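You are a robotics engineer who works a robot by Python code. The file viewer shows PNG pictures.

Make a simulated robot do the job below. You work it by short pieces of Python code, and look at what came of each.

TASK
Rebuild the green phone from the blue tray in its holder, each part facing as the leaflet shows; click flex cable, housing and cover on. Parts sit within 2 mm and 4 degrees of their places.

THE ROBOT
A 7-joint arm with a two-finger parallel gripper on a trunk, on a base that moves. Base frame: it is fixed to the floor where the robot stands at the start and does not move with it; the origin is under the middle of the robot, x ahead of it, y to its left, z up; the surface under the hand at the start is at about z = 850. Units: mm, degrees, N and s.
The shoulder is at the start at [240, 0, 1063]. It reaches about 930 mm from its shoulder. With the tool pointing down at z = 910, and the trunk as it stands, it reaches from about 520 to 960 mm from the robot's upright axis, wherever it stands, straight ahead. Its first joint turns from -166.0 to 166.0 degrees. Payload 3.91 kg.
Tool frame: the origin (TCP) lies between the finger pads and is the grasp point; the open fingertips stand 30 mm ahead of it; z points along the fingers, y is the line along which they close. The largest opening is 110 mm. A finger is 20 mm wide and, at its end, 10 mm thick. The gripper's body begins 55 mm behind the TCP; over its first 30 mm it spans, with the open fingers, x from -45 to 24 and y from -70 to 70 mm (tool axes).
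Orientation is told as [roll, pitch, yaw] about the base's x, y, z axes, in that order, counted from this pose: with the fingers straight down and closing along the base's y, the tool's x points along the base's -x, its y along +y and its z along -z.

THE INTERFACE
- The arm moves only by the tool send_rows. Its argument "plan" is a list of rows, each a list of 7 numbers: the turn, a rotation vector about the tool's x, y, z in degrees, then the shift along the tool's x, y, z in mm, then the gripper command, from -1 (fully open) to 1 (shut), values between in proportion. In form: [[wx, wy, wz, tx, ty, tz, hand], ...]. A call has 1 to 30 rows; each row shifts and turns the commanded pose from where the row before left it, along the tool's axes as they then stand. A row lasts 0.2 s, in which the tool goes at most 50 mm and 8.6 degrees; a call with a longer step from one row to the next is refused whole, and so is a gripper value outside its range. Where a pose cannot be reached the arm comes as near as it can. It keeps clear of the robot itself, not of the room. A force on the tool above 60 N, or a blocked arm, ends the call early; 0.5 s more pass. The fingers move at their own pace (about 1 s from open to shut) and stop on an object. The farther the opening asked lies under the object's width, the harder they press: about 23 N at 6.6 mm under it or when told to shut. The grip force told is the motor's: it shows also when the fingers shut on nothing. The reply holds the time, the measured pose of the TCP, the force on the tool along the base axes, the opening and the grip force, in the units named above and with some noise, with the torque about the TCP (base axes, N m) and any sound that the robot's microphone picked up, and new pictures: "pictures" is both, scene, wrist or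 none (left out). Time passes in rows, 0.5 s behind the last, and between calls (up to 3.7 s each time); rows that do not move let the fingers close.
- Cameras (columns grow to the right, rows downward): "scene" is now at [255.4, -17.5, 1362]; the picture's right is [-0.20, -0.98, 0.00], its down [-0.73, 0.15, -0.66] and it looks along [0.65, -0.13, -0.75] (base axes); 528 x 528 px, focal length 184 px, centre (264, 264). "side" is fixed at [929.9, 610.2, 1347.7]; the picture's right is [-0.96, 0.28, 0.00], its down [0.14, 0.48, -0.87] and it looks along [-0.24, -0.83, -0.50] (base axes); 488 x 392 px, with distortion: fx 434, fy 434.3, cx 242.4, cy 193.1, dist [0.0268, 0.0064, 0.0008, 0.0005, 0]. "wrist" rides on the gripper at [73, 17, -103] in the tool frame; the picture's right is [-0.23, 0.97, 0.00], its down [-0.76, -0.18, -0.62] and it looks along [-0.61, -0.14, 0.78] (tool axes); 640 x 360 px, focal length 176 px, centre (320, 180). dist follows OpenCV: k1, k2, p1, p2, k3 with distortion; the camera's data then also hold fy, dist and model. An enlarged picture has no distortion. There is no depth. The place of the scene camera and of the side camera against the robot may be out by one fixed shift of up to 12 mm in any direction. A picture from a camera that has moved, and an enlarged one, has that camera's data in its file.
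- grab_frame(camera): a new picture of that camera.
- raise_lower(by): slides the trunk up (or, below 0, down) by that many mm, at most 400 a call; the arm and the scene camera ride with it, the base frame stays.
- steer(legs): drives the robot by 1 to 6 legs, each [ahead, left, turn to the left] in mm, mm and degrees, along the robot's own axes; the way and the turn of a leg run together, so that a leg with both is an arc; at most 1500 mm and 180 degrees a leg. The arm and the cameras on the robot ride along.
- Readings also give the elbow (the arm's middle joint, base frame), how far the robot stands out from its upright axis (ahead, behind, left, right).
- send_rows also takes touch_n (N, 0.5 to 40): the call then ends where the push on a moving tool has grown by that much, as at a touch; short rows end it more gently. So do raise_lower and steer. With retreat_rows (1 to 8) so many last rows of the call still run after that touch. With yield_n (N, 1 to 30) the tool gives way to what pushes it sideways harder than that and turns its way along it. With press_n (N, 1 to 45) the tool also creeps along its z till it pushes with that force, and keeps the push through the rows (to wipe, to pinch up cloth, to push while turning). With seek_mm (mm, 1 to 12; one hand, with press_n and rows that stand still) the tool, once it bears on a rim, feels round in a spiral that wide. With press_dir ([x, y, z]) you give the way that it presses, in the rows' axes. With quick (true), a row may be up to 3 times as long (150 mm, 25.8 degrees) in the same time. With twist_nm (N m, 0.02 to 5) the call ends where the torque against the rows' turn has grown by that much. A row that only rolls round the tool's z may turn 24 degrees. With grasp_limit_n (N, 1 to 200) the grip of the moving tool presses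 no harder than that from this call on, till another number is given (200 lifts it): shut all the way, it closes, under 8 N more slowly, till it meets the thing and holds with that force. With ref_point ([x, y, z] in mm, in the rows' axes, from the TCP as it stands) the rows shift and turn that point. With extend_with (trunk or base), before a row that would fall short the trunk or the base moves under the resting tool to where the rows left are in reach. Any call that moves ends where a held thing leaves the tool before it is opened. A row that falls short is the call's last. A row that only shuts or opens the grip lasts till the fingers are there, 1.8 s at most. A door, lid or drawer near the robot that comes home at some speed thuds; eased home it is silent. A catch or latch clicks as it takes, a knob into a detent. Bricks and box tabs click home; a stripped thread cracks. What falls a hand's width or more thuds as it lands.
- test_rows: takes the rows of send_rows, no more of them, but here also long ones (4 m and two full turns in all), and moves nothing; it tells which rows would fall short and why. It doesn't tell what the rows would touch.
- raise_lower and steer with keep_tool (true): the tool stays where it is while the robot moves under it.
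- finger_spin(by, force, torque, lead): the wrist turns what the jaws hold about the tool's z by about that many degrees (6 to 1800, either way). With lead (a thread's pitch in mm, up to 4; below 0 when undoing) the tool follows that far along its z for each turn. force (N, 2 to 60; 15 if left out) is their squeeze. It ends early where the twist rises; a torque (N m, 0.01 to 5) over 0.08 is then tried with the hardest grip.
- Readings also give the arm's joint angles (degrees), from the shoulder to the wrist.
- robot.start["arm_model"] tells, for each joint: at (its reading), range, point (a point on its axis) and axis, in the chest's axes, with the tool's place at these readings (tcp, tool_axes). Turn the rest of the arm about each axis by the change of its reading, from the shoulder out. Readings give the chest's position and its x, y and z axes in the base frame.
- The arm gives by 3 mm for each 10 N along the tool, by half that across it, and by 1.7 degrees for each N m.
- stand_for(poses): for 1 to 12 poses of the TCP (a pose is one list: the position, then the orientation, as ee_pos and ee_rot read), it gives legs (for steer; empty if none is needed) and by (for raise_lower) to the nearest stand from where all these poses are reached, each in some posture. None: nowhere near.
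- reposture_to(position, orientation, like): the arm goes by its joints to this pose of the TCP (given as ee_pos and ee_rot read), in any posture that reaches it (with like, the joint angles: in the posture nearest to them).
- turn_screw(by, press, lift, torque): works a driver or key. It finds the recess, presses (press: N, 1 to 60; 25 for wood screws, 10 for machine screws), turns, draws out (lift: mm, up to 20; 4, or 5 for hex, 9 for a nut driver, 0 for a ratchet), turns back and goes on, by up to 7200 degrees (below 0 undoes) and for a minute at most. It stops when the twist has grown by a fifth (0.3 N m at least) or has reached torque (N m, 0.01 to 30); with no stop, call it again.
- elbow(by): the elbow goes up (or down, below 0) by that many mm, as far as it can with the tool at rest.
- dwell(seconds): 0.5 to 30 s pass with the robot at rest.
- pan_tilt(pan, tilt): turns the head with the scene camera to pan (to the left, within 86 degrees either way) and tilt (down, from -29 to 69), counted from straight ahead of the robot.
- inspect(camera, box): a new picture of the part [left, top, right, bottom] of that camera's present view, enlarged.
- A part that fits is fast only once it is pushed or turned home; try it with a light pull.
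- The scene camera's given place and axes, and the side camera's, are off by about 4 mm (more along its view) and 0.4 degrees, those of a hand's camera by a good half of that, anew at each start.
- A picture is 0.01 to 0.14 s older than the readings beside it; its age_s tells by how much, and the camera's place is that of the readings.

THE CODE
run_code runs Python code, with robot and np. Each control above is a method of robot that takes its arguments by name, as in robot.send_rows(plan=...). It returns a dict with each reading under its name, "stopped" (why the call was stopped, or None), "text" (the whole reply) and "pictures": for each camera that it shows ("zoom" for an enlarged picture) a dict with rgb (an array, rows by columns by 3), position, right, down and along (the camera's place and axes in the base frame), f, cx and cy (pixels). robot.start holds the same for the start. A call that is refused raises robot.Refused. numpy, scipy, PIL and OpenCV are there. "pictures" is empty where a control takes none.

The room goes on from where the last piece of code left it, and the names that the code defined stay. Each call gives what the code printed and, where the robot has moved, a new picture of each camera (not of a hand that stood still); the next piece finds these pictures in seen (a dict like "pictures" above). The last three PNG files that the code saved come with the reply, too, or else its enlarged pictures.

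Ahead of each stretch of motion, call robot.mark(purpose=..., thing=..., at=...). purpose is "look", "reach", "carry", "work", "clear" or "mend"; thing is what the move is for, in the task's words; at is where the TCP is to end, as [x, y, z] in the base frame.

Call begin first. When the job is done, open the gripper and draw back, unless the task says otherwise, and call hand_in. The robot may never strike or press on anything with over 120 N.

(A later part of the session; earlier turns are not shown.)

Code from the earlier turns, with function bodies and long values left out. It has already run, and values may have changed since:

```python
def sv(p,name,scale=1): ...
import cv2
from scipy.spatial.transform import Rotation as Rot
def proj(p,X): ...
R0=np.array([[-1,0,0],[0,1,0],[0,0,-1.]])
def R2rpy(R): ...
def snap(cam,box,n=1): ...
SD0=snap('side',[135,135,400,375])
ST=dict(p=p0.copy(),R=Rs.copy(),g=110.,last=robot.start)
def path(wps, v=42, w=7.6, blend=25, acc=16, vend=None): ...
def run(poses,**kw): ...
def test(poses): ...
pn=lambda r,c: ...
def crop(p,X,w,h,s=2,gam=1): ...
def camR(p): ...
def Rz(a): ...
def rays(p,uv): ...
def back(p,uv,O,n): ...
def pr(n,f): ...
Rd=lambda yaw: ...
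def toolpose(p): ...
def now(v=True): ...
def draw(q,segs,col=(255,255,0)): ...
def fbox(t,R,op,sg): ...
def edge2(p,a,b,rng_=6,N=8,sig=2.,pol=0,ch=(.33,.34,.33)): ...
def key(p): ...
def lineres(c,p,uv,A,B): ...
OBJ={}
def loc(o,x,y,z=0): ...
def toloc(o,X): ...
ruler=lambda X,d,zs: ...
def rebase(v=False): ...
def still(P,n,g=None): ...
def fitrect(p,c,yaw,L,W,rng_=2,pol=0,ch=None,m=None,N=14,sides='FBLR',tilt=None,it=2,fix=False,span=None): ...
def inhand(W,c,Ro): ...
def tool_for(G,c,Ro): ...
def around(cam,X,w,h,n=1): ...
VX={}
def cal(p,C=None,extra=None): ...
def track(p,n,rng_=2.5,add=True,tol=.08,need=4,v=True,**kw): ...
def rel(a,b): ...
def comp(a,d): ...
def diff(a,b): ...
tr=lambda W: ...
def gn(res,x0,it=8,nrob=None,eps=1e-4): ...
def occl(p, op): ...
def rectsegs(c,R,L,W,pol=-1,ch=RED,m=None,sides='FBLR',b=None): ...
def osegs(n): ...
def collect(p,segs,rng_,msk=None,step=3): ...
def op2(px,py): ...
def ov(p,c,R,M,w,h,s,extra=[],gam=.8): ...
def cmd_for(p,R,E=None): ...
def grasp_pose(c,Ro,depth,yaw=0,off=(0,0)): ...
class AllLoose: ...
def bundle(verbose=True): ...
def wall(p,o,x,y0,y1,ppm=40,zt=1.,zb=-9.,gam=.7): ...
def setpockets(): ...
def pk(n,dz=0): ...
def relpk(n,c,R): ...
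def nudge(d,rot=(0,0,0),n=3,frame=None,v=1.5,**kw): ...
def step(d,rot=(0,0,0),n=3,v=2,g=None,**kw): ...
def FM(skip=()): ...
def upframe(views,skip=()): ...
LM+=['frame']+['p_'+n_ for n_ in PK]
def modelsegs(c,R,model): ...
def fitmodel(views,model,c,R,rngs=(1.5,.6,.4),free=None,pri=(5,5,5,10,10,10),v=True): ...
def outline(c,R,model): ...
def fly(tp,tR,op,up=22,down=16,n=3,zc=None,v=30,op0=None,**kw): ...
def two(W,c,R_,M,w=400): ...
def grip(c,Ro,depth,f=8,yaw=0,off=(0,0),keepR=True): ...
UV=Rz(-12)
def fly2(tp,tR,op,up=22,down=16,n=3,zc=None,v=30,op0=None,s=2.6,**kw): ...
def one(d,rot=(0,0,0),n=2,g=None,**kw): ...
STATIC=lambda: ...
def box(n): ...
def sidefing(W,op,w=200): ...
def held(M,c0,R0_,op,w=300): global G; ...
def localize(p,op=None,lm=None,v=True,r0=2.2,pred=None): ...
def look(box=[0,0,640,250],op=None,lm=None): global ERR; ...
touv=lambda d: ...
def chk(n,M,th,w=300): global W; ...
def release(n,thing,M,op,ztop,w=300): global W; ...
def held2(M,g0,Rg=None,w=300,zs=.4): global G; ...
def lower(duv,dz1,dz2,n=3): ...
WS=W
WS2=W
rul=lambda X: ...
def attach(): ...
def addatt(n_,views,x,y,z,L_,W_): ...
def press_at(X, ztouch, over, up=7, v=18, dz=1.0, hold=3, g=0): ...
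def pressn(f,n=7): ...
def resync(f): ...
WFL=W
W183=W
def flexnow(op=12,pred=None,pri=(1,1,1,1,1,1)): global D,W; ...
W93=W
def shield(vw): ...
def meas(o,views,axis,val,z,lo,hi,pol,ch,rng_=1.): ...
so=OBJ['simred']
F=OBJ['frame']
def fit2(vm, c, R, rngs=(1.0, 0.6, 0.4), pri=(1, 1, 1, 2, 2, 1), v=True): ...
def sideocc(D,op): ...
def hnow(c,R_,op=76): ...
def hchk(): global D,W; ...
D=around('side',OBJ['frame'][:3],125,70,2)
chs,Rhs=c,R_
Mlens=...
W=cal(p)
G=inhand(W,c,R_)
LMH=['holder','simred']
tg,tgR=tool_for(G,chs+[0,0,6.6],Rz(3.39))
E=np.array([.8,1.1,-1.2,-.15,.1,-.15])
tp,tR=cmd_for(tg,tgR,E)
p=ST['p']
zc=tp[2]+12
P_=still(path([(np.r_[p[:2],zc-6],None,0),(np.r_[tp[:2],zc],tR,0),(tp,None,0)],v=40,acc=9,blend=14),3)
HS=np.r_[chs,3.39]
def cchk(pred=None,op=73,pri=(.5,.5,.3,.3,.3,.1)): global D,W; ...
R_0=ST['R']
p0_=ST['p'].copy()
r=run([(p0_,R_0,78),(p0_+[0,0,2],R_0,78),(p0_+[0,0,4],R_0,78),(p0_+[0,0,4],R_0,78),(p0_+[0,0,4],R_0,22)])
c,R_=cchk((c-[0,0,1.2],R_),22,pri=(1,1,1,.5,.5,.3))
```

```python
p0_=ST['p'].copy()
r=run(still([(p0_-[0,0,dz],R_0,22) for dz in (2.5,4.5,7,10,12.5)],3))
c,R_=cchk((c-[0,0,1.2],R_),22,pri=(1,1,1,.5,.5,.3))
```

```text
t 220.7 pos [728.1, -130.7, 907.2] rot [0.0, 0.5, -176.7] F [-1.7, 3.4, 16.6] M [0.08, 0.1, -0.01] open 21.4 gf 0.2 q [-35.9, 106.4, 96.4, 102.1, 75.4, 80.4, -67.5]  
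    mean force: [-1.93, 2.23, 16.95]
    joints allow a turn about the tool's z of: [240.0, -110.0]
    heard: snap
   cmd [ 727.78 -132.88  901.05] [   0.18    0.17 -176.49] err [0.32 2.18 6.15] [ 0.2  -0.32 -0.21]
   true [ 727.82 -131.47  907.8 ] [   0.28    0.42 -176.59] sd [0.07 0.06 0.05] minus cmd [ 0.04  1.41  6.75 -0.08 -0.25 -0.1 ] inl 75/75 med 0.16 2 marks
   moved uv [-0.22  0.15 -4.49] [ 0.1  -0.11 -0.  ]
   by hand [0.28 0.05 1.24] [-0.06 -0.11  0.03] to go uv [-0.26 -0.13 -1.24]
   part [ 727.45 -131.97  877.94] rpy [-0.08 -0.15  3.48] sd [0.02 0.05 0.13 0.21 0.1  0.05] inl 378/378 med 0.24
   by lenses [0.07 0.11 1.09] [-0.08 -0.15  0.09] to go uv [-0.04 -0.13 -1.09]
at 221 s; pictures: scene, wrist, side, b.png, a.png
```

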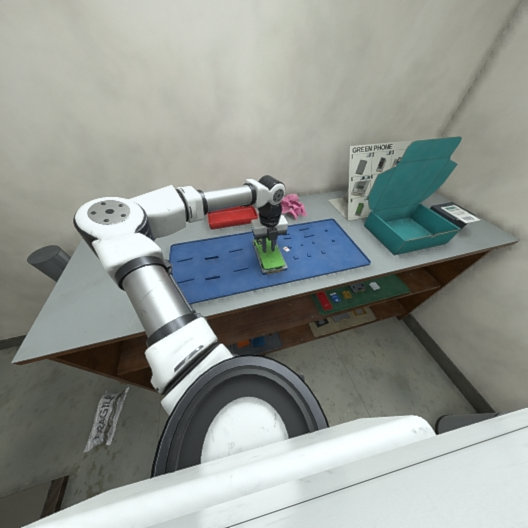

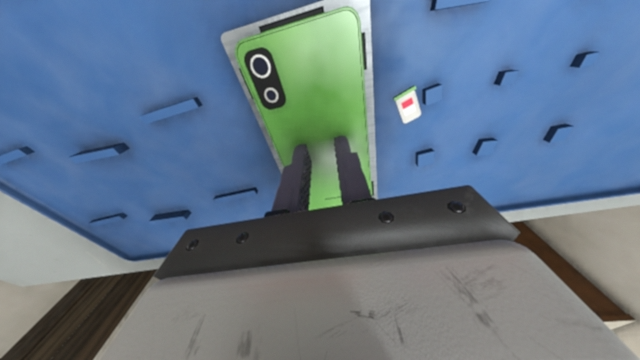

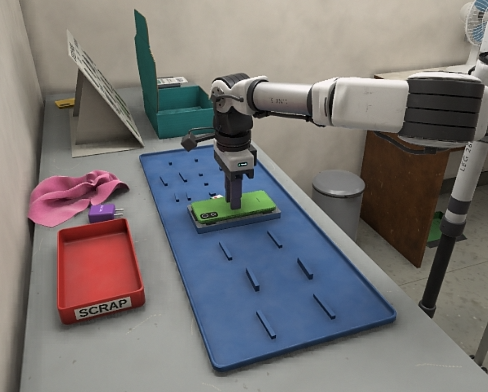

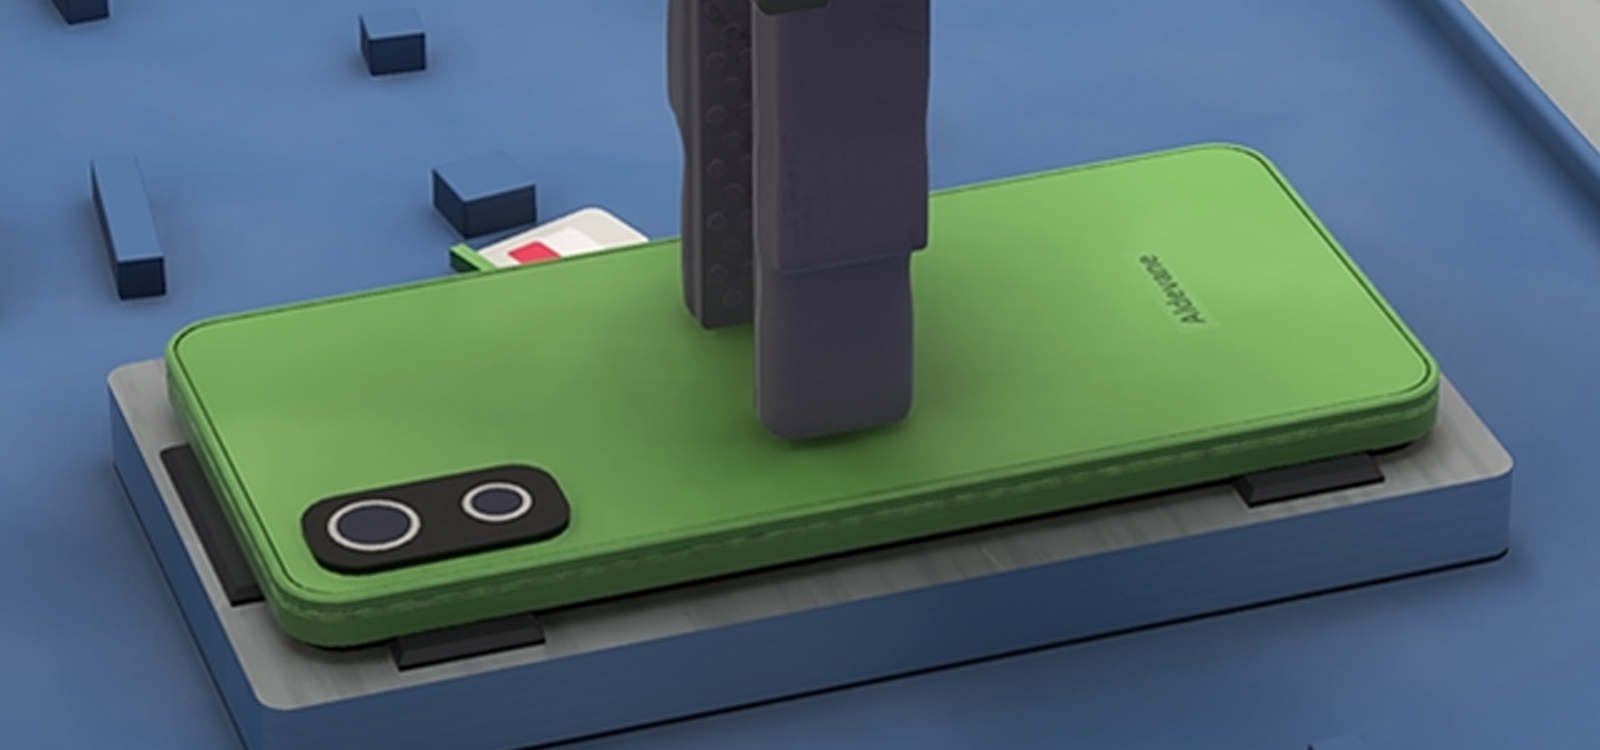

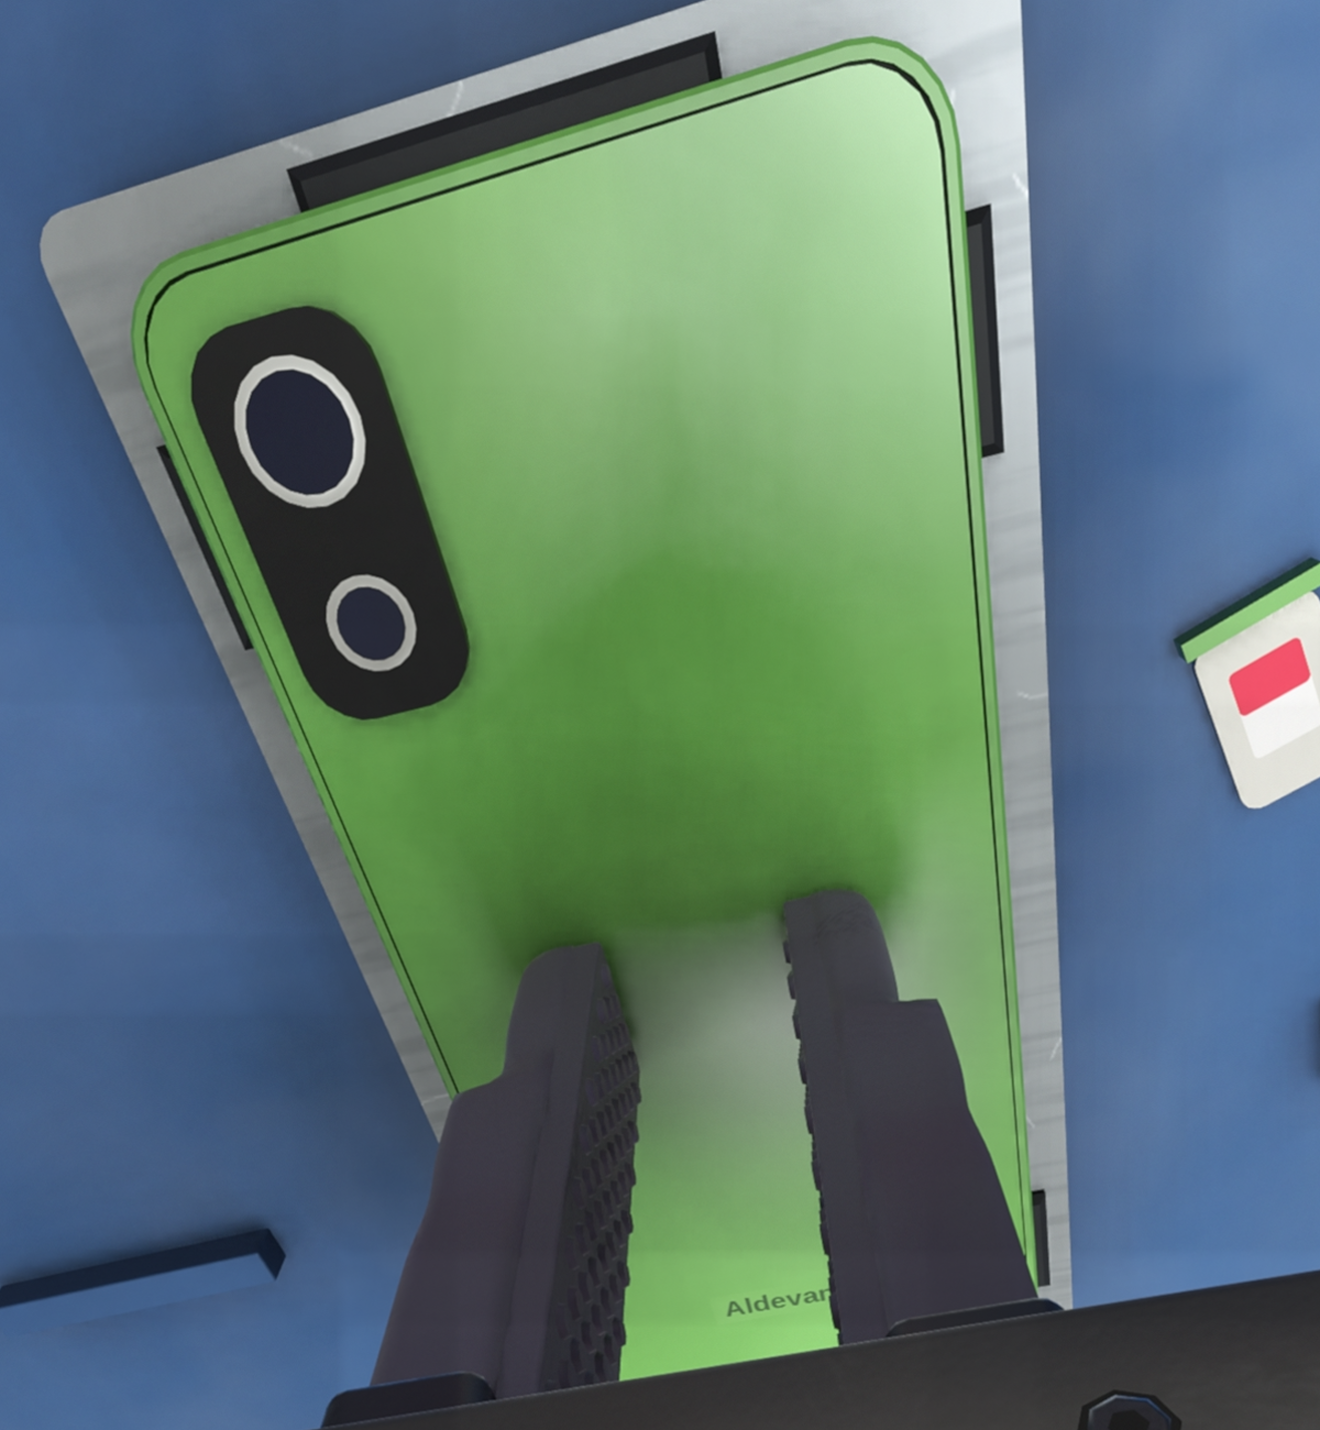

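```python
Wcov=W;ccs,Rcs=c,R_
vs=[(W93,occl(W93,92)),(W183,occl(W183,12)),(W,occl(W,22)),(WFL,occl(WFL,12)),(cal(WS),occl(cal(WS),28)),(cal(WS2),occl(cal(WS2),28))]
for p_,_ in vs: print(p_['position'])
cs0=loc(so,-4.05,0.05);Rs0=Rz(so[3]+180)@Rot.from_euler('y',2,degrees=True).as_matrix()
Msim=[dict(x=0,y=0,z=0,L=24.1,W=15.1,m=4,sides='FLR'),dict(x=-4.05,y=0,z=0.05,L=6.11,W=8.95,pol=1,ch=(0,1,0),m=1.3),dict(x=-13.3,y=0,z=1.,L=2.5,W=17,pol=-1,ch=(0,1,-.4),m=.6,sides='BLR')]
cs1,Rs1,Msim=fitmodel(vs,Msim,cs0,Rs0,free=[(0,'W'),(1,'x'),(1,'y'),(1,'z'),(1,'L'),(1,'W'),(2,'x'),(2,'y'),(2,'z'),(2,'W')],rngs=(.8,.5,.35),pri=(2,2,2,3,3,2))
print(Rot.from_matrix(Rz(203).T@Rs1).as_euler('xyz',degrees=True))
ims=[draw(crop(p_,cs1,260,260,2,.7),outline(cs1,Rs1,Msim),(255,0,0)) for p_,_ in vs]
sv(np.vstack([np.hstack(ims[:3]),np.hstack(ims[3:])]),'a.png')
for nm in ['SD0','SD1','SD2']:
    p_=cal(globals()[nm]);print(nm,proj(p_,cs1),p_['rgb'].shape)
p_=cal(SD0);sv(np.hstack([crop(p_,cs1,110,80,7,.7)['rgb'],draw(crop(p_,cs1,110,80,7,.7),outline(cs1,Rs1,Msim),(255,0,0))]),'b.png')
```

```text
[ 705.15 -207.12 1009.71]
[ 785.66 -149.64 1023.5 ]
[ 799.19 -141.49 1009.63]
[ 643.81 -125.06 1034.27]
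[ 808.4  -299.24  999.01]
[ 808.61 -299.22  993.84]
   part [ 744.04 -208.37  855.61] rpy [   0.     -0.18 -157.02] sd [0.02 0.01 0.02 0.11 0.15 0.07] inl 429/431 med 0.17
      {'x': 0.0, 'y': 0.0, 'z': 0.0, 'L': 24.1, 'W': 15.14}
      {'x': -4.06, 'y': -0.02, 'z': 0.09, 'L': 6.12, 'W': 8.95}
      {'x': -13.12, 'y': -0.03, 'z': 1.73, 'L': 2.5, 'W': 16.87}
[ 0.   -0.18 -0.02]
SD0 [[494.14 374.23]] (1434, 1587, 3)
SD1 [[494.14 374.23]] (1434, 1587, 3)
SD2 [[ 14.8  104.42]] (479, 510, 3)
at 221 s; pictures: a.png, b.png
```

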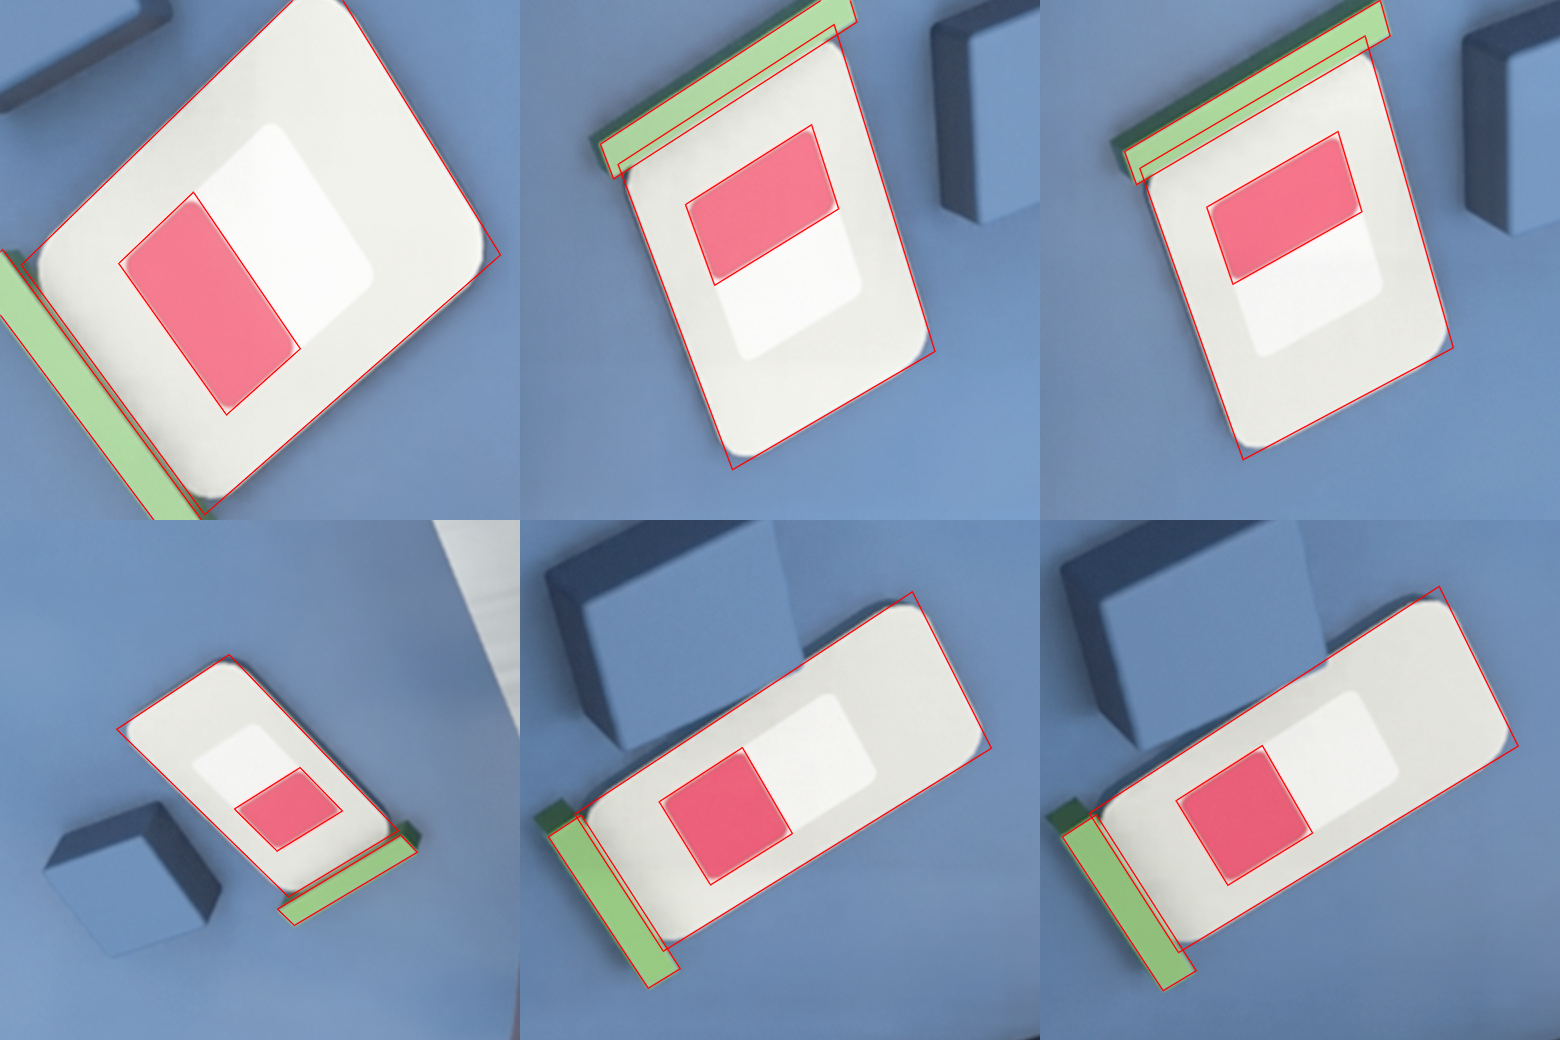

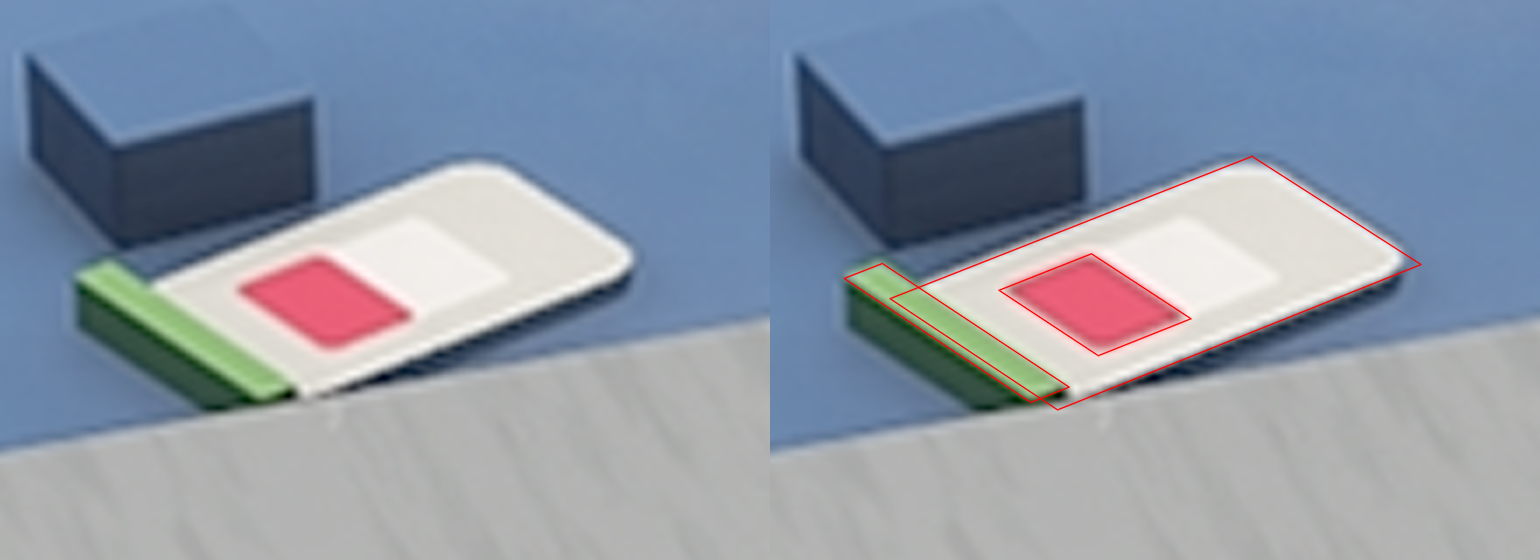

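```python
cs1,Rs1=np.array([744.04,-208.37,855.62]),Rz(202.98)
gp,gR=grasp_pose(cs1,Rs1,.8,0,off=(-19.4,0))
robot.mark(purpose='reach',thing='SIM tray',at=gp.tolist())
E=np.array([.6,1.0,-1.0,-.1,-.1,-.12]);tp,tR=cmd_for(gp+[0,0,16],gR,E)
p=ST['p'];zc=921
P_=[(p+[0,0,dz],R_0,22) for dz in (3,6.5)];ST_=dict(ST);ST['p']=P_[-1][0]
P_+=still(path([(np.r_[p[:2],zc],None,22),(np.r_[tp[:2],zc],tR,22),(tp,None,22)],v=30,w=7.6,acc=8,blend=8),3);ST.update(ST_)
test(P_);run(P_);ERR=E.copy()
W=look(lm=LMH);g_=inhand(W,cs1,Rs1);print(g_[0],Rot.from_matrix(R0@g_[1]).as_euler('xyz',degrees=True),(gp-W['t'])@UV)
def foot(t,R,op,z):
    return [np.array([np.r_[(t+R@[x,s*y,30])[:2],z] for x,y in ((10,op/2),(10,op/2+10.5),(-10,op/2+10.5),(-10,op/2),(10,op/2))]) for s in (1,-1)]
sv(np.hstack([draw(crop(p_,gp-[0,0,25],500,500,1.5,.7),foot(W['t'],W['R'],21.4,861.2)[:1]+foot(W['t'],W['R'],21.4,868.2)[1:],(255,0,0)) for p_ in (W,W183)]),'a.png')
D=around('side',OBJ['frame'][:3],125,70,2);c,R_=fit2([(W,occl(W,22),Mlens),(D,None,Mlens)],ccs,Rcs,pri=(1,1,1,.1,.1,.1));print('cover',toloc(HS,c))
sv(crop(D,F[:3],640,300,2.5,.9)['rgb'],'b.png')
```

```text
13 rows: every row is in reach
t 223.4 pos [762.7, -200.1, 901.0] rot [-0.2, 0.0, -157.2] F [0.1, 0.6, 0.1] M [-0.03, 0.02, 0.01] open 21.0 gf 0.2 q [-22.9, 105.9, 100.2, 89.3, 73.8, 80.6, -86.4]  
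    mean force: [-0.05, 0.28, -0.07]
    joints allow a turn about the tool's z of: [260.0, -90.0]
   cmd [ 761.3  -201.8   901.82] [  -0.13   -0.05 -156.9 ] err [ 1.4   1.7  -0.82] [ 0.08 -0.02 -0.3 ]
   true [ 762.64 -201.07  901.19] [  -0.17   -0.18 -157.12] sd [0.07 0.04 0.07] minus cmd [ 1.34  0.72 -0.63 -0.02  0.13 -0.22] inl 74/74 med 0.24 2 marks
[-19.83  -0.38  45.63] [0.17 0.18 0.1 ] [ -0.78   0.12 -16.37]
   part [ 727.44 -132.01  878.11] rpy [ 0.   -0.1   3.49] sd [0.03 0.06 0.07 0.09 0.06 0.05] inl 378/378 med 0.16
cover [0.05 0.07 1.25]
at 223 s; pictures: scene, wrist, side, a.png, b.png
```

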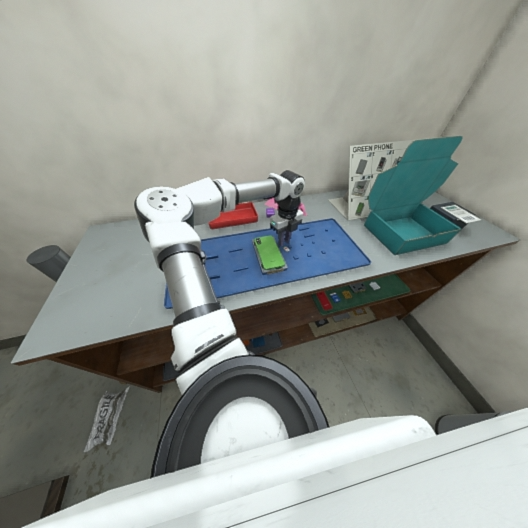

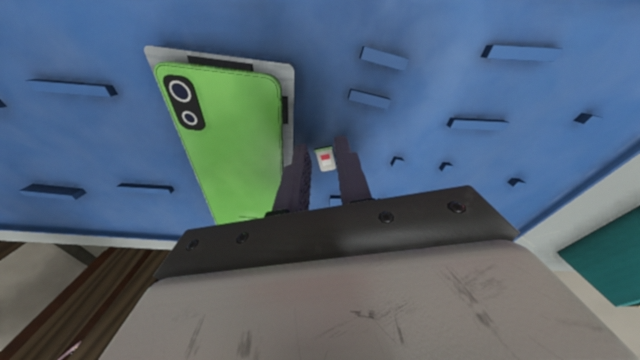

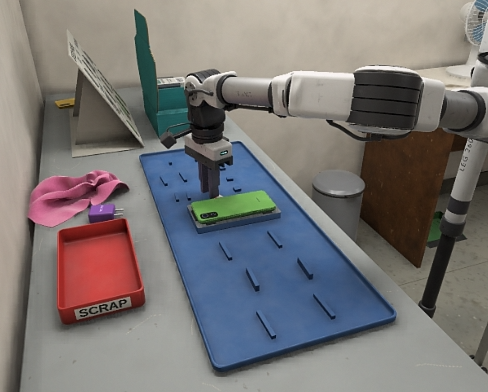

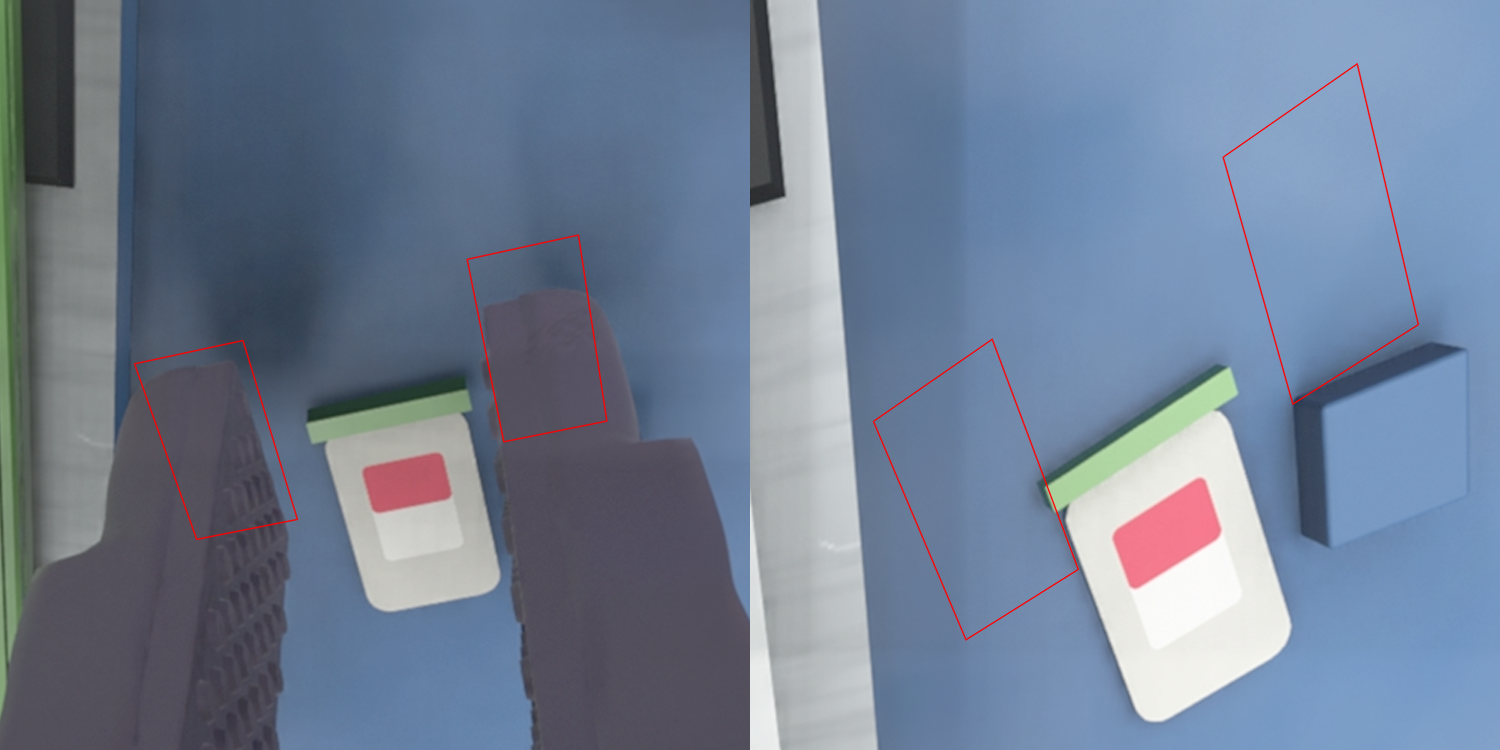

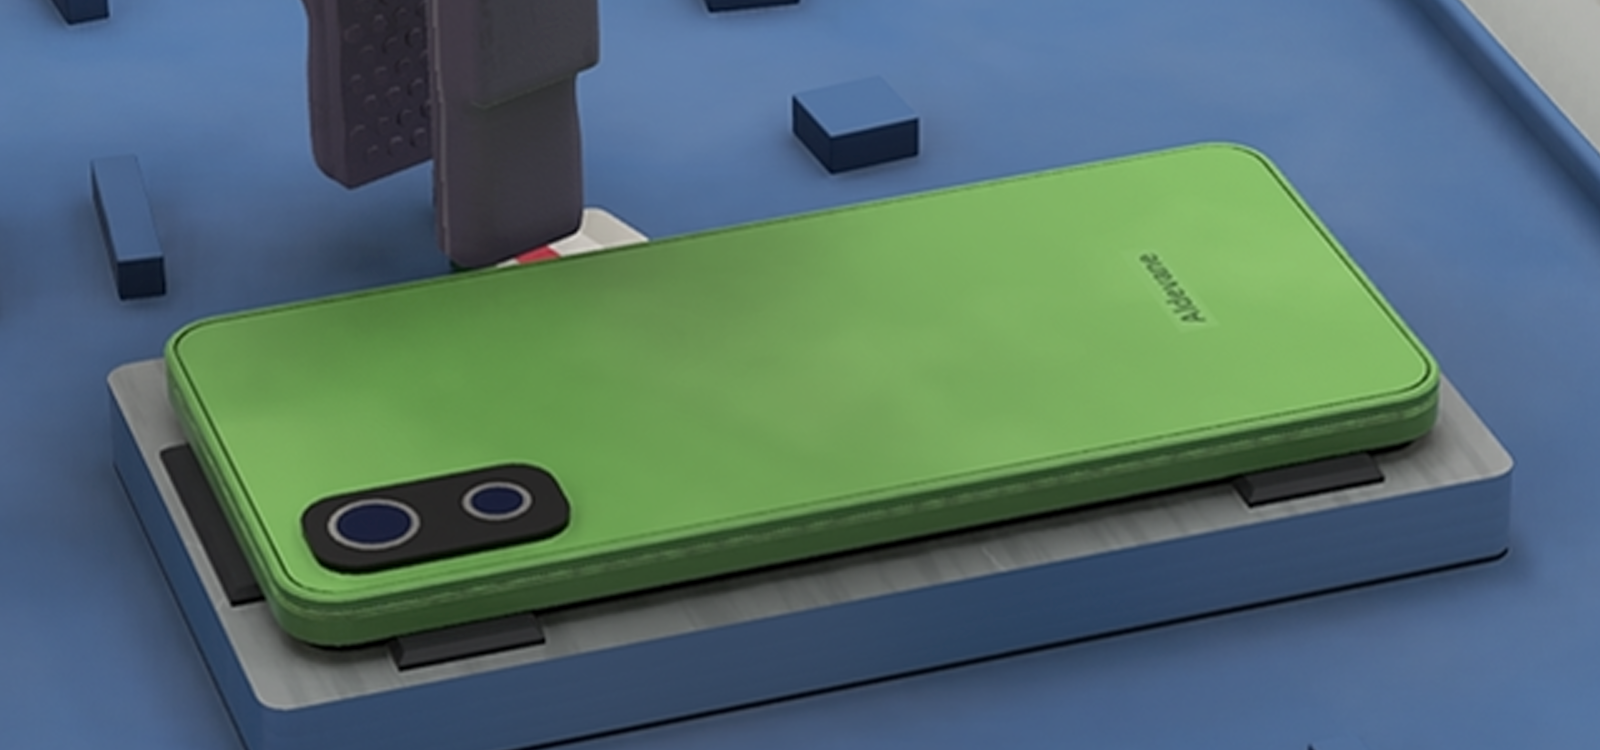

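```python
R_0=ST['R'];p1_=ST['p']+UV@[-1,0,0]
r=run(still([(p1_-[0,0,dz],R_0,22) for dz in (3,7,11,14,16.1)],3),touch_n=4)
W=look(lm=LMH);g_=inhand(W,cs1,Rs1);print(g_[0],Rot.from_matrix(R0@g_[1]).as_euler('xyz',degrees=True),(gp-W['t'])@UV)
sv(ov(W,cs1,Rs1,Msim,400,400,2.5),'a.png')
```

```text
t 225.2 pos [761.3, -199.5, 884.5] rot [-0.2, 0.0, -157.2] F [0.2, 1.3, 0.7] M [0.01, 0.02, 0.0] open 21.0 gf 0.0 q [-22.9, 104.8, 101.4, 89.9, 74.9, 79.2, -86.9]  
    mean force: [-0.33, -0.11, -0.14]
    joints allow a turn about the tool's z of: [260.0, -90.0]
   cmd [ 760.32 -201.59  885.72] [  -0.13   -0.05 -156.9 ] err [ 0.98  2.09 -1.22] [ 0.08 -0.02 -0.3 ]
   true [ 761.69 -200.8   884.86] [  -0.54   -0.15 -157.1 ] sd [0.05 0.03 0.07] minus cmd [ 1.37  0.79 -0.86  0.34  0.25 -0.2 ] inl 67/69 med 0.45 2 marks
   moved uv [ -0.99   0.07 -16.33] [0.32 0.19 0.02]
[-19.13   0.38  29.28] [0.54 0.14 0.08] [ 0.2   0.05 -0.04]
at 225 s; pictures: scene, wrist, side, a.png
```

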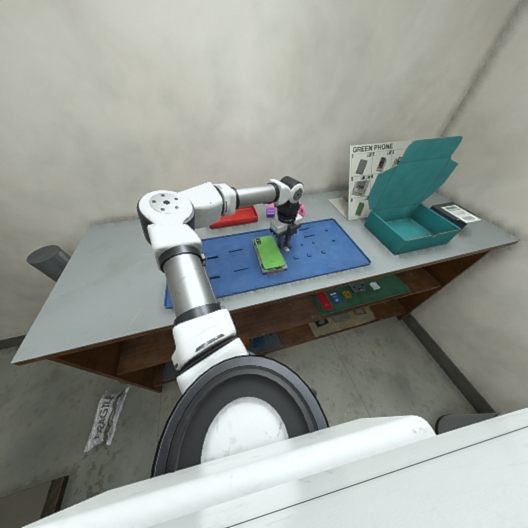

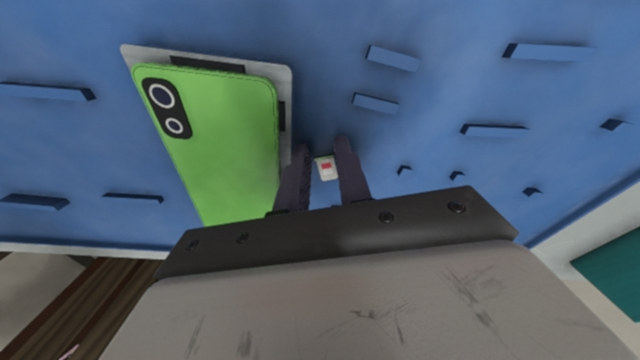

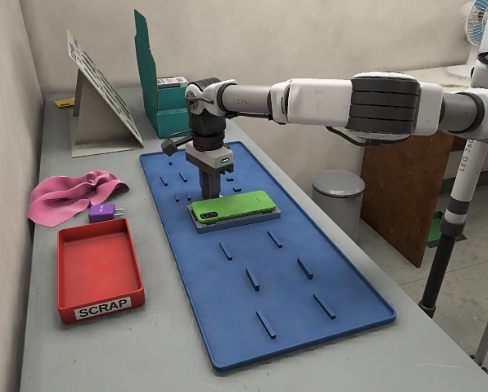

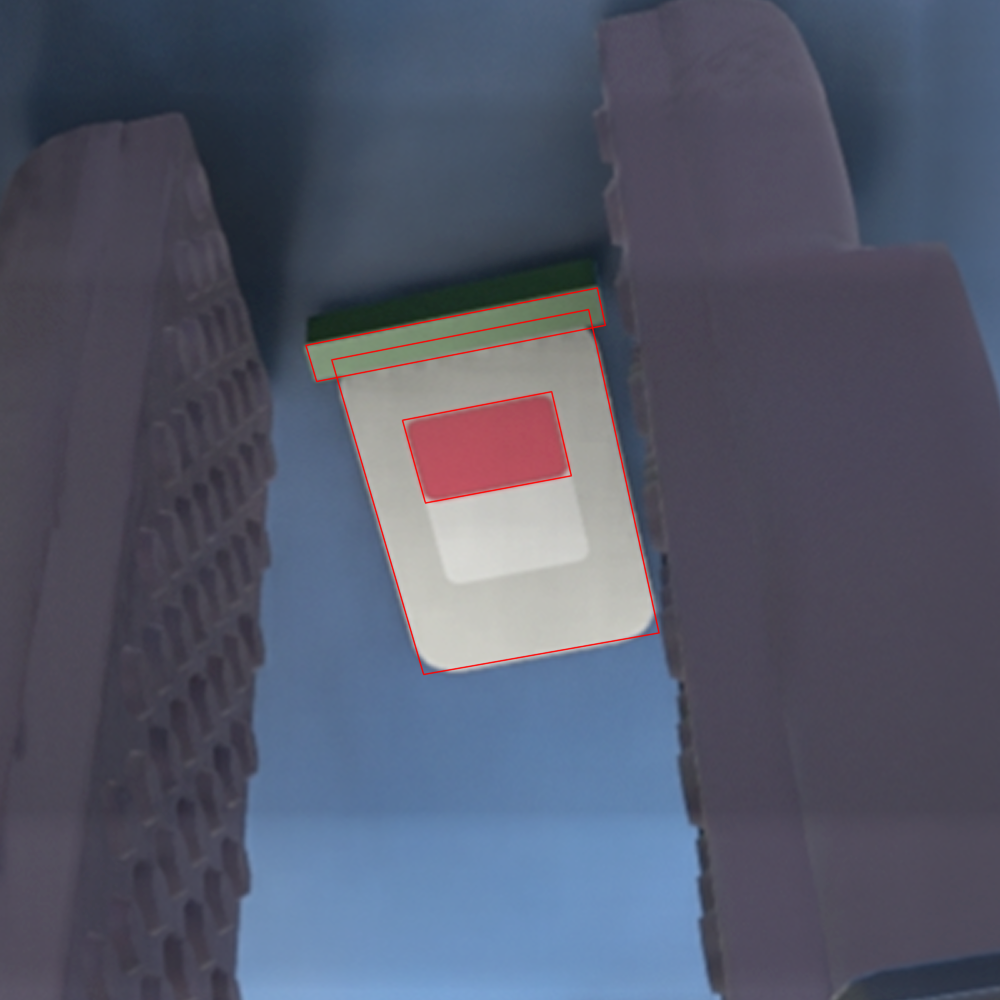

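```python
r=run(still([],1,0),grasp_limit_n=10)
assert 14<r['opening']<17.5
Wg=W;p=cal(snap('wrist',[220,100,430,220]));VX[key(p)]=diff((Wg['t'],Wg['R']),toolpose(p['raw']));W=cal(p)
c,R_=fit2([(W,None,Msim)],W['t']+W['R']@(g_[0]*[1,0,1]),Rs1,pri=(1,1,.05,.1,.1,2),rngs=(.8,.5,.35));G=inhand(W,c,R_);print(G[0],Rot.from_matrix(R0@G[1]).as_euler('xyz',degrees=True))
sv(ov(W,c,R_,Msim,400,400,2.5),'c.png')
G=(G[0],R0@Rot.from_euler('xyz',[.15,.15,Rot.from_matrix(R0@G[1]).as_euler('xyz',degrees=True)[2]],degrees=True).as_matrix())
PH=np.r_[HS[:2],875.16,3.35]
tg,tgR=tool_for(G,loc(PH,-100.5,20.05,-2.58+1.6),Rz(PH[3]))
E=np.array([.4,.9,-.7,-.2,-.3,-.28]);tp,tR=cmd_for(tg,tgR,E)
p=ST['p'];zc=917
a=np.r_[p[:2],zc-8];m1=np.r_[p[:2]*.55+tp[:2]*.45+[0,-8],zc+3];b=np.r_[tp[:2],zc-2]
P_=still(path([(a,None,0),(m1,Rz(-100)@ST['R'],0),(b,tR,0),(tp,None,0)],v=14,w=8.4,acc=6,blend=8),3)
test(P_);print(tg);print(np.array([np.r_[q[0],R2rpy(q[1])[2]] for q in P_]).round(1)[::2])
```

```text
t 226.0 pos [761.3, -199.5, 884.6] rot [-0.2, 0.0, -157.2] F [0.2, 0.5, -0.8] M [-0.02, 0.01, 0.01] open 16.3 gf 8.4 q [-22.9, 104.8, 101.3, 89.9, 74.9, 79.2, -86.9]  
    mean force: [0.04, -0.01, 0.01]
    joints allow a turn about the tool's z of: [260.0, -90.0]
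   cmd [ 760.32 -201.59  885.72] [  -0.13   -0.05 -156.9 ] err [ 0.98  2.09 -1.12] [ 0.08 -0.02 -0.3 ]
   part [ 743.8  -208.2   855.63] rpy [  -0.03   -0.08 -156.89] sd [0.04 0.02 0.05 0.1  0.09 0.16] inl 51/54 med 0.24
[-19.29   0.13  29.27] [0.51 0.06 0.21]
32 rows: every row is in reach
[ 606.55 -119.05  903.4 ]
[[ 760.3 -201.6  889.9 -156.9]
 [ 758.2 -200.7  909.  -159.8]
 [ 746.8 -196.   911.1 -176.4]
 [ 735.2 -191.2  913.   166.9]
 [ 723.7 -186.4  914.8  150.3]
 [ 712.1 -181.6  916.6  133.6]
 [ 700.6 -176.8  918.5  117. ]
 [ 688.6 -171.3  919.8  100.4]
 [ 674.5 -162.6  919.    83.7]
 [ 660.3 -153.7  918.2   67.1]
 [ 646.2 -144.9  917.4   50.5]
 [ 632.  -136.1  916.5   33.8]
 [ 617.9 -127.3  915.7   17.2]
 [ 606.4 -120.1  912.2    3.4]
 [ 606.2 -120.   904.1    3.4]
 [ 606.2 -120.   904.1    3.4]]
at 226 s; pictures: scene, wrist, side, c.png
```

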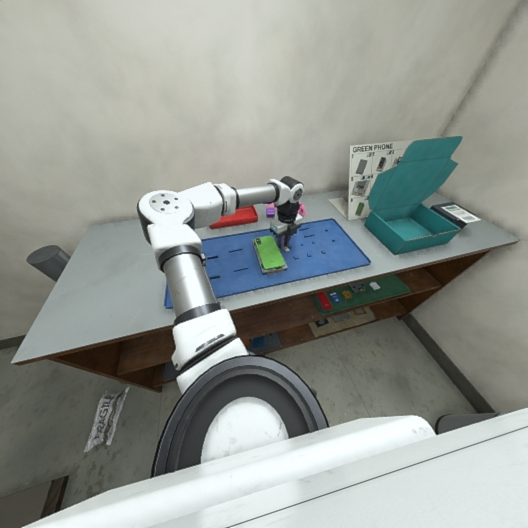

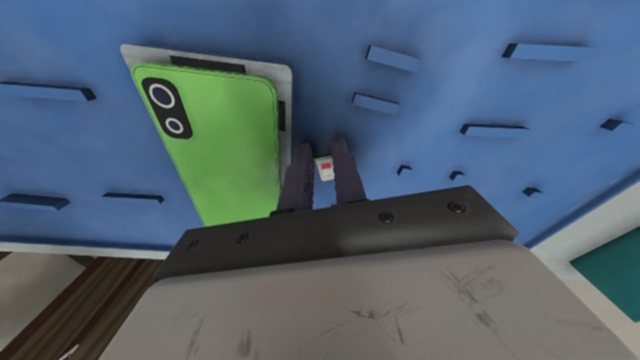

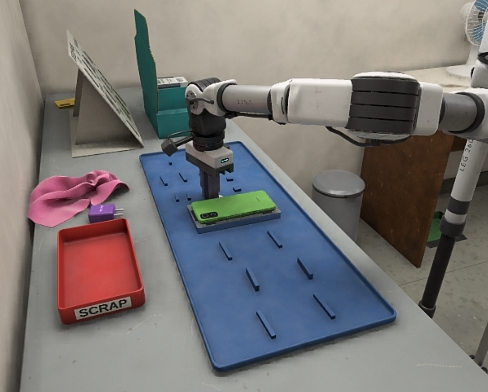

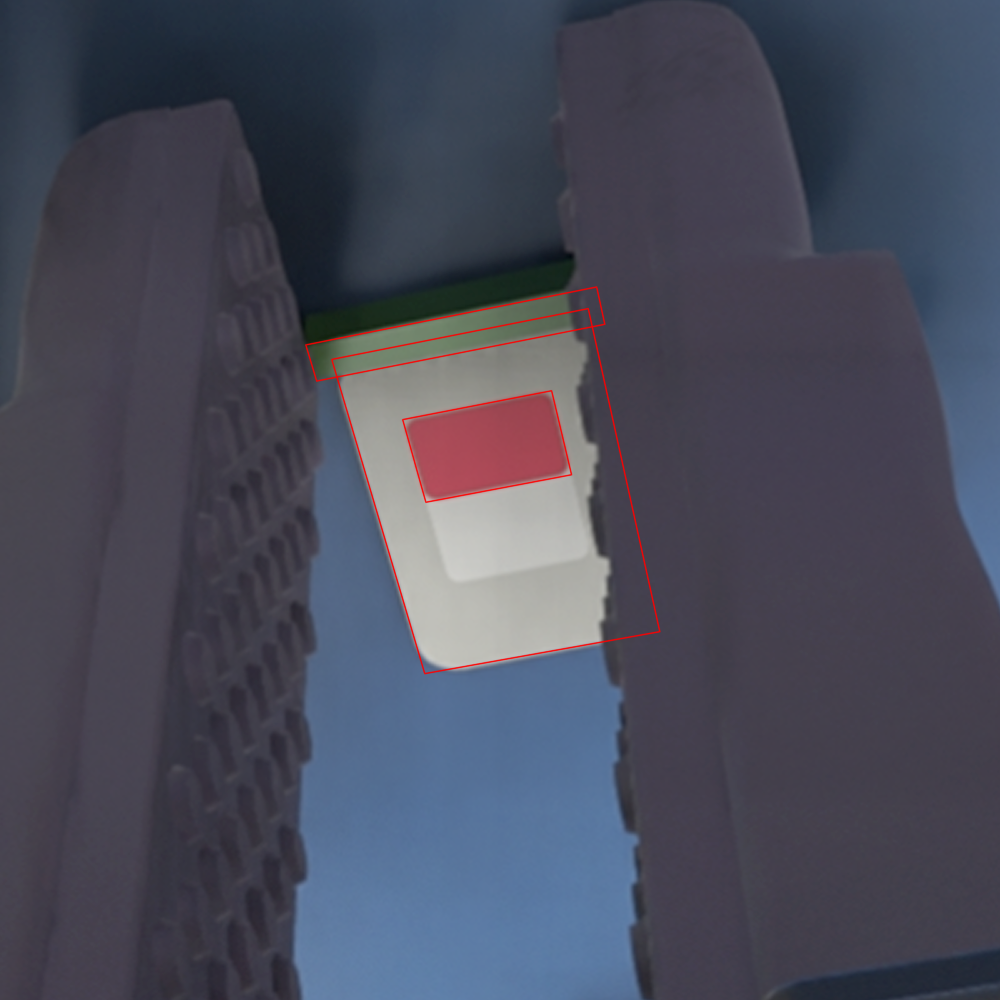

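```python
robot.mark(purpose='carry',thing='SIM tray',at=tg.tolist())
r=run(P_);ERR=E.copy()
OBJ['phone']=np.r_[ccs[:2],878.1,3.45,162.66,73.08]
LMH=['holder']
W=look(lm=LMH);WN=W
c,R_=W['t']+W['R']@G[0],W['R']@G[1]
D=around('side',c,80,60,3)
sv(np.hstack([ov(W,c,R_,Msim,400,400,2),ov(D,c,R_,Msim,200,200,4)]),'a.png')
sv(wall(W,PH,-83.1,36,4,ppm=40,zt=4,zb=-9),'b.png')
```

```text
t 232.1 pos [607.4, -117.6, 902.8] rot [0.0, 0.1, 3.4] F [0.5, 0.8, -0.2] M [-0.01, 0.01, 0.0] open 16.1 gf 8.6 q [-45.7, 96.0, 85.6, 126.2, 82.5, 90.0, 96.0]  
    joints allow a turn about the tool's z of: [70.0, -270.0]
t 232.6 pos [607.4, -117.6, 902.9] rot [0.0, 0.1, 3.4] F [-0.1, -0.5, 0.1] M [0.01, 0.0, 0.01] open 16.1 gf 8.5 q [-45.7, 96.0, 85.6, 126.2, 82.5, 90.0, 96.0]  
    mean force: [0.12, -0.31, -0.1]
    joints allow a turn about the tool's z of: [70.0, -270.0]
   cmd [ 606.15 -119.95  904.1 ] [0.07 0.14 3.42] err [ 1.25  2.35 -1.2 ] [-0.07 -0.04 -0.02]
Traceback (most recent call last):
  File "code150", line 5, in <module>
    W=look(lm=LMH);WN=W
  File "code49", line 23, in look
    Wn=localize(snap('wrist',box),op,lm,pred=pred);ERR=diff((Wn['t'],Wn['R']),(ST['p'],ST['R']))
  File "code49", line 17, in localize
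    _,x,sd_,rr,ob=max(outs,key=lambda o:o[0]);VX[key(p)]=x;q=cal(p)
                  ~~~^^^^^^^^^^^^^^^^^^^^^^^^
ValueError: max() iterable argument is empty
at 233 s; pictures: scene, wrist, side, 5042_zoom.png, 5043_zoom.png, 5044_zoom.png
```

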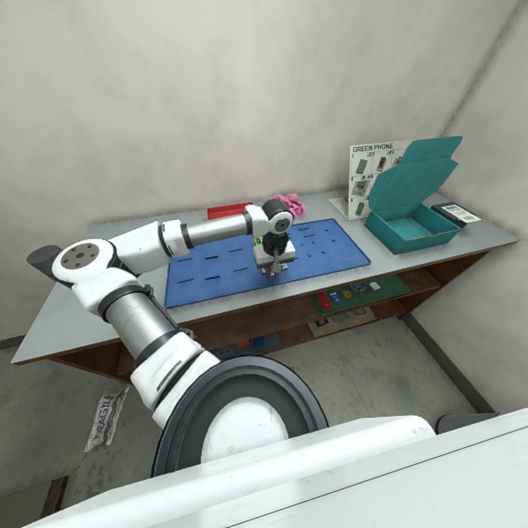

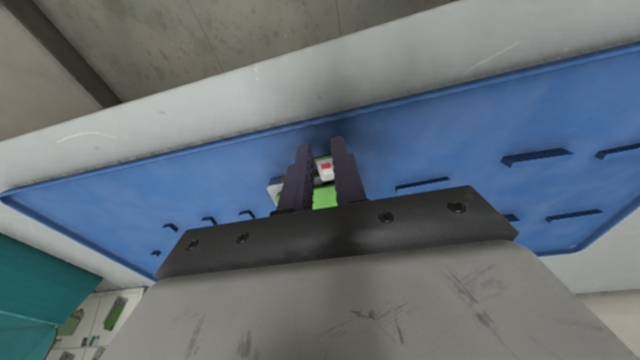

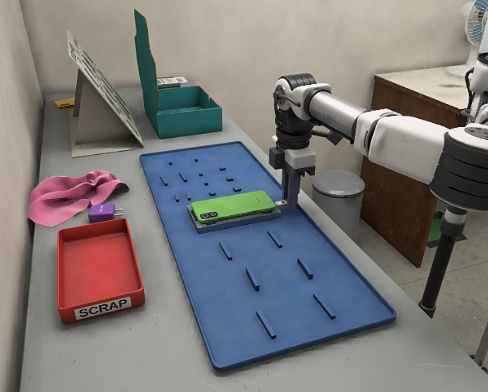

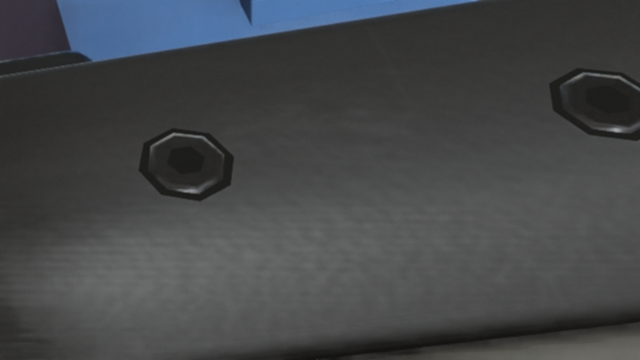

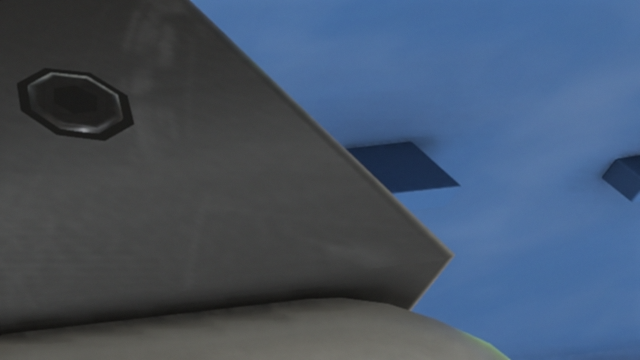

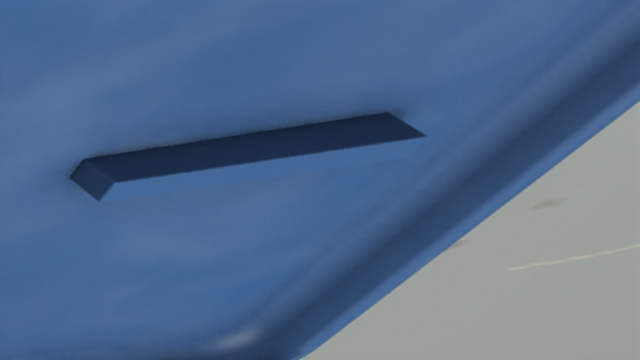

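```python
raw=snap('wrist',[0,0,640,270],1);WN=cal(raw);W=WN;print(W['t'],R2rpy(W['R']))
c,R_=W['t']+W['R']@G[0],W['R']@G[1];print(toloc(PH,c))
D=around('side',c,80,60,4)
sv(np.hstack([ov(W,c+[8,0,0],R_,[],330,330,2.4,outline(c,R_,Msim),.6),ov(D,c+[8,0,0],R_,[],198,198,4,outline(c,R_,Msim))]),'a.png')
sv(cv2.resize((255*(W['rgb']/255.)**.7).astype(np.uint8),None,fx=.42,fy=.42,interpolation=cv2.INTER_AREA),'b.png')
```

```text
[ 607.58 -118.3   903.77] [0.06 0.09 3.28]
[-99.55  20.89  -0.7 ]
at 233 s; pictures: a.png, b.png
```

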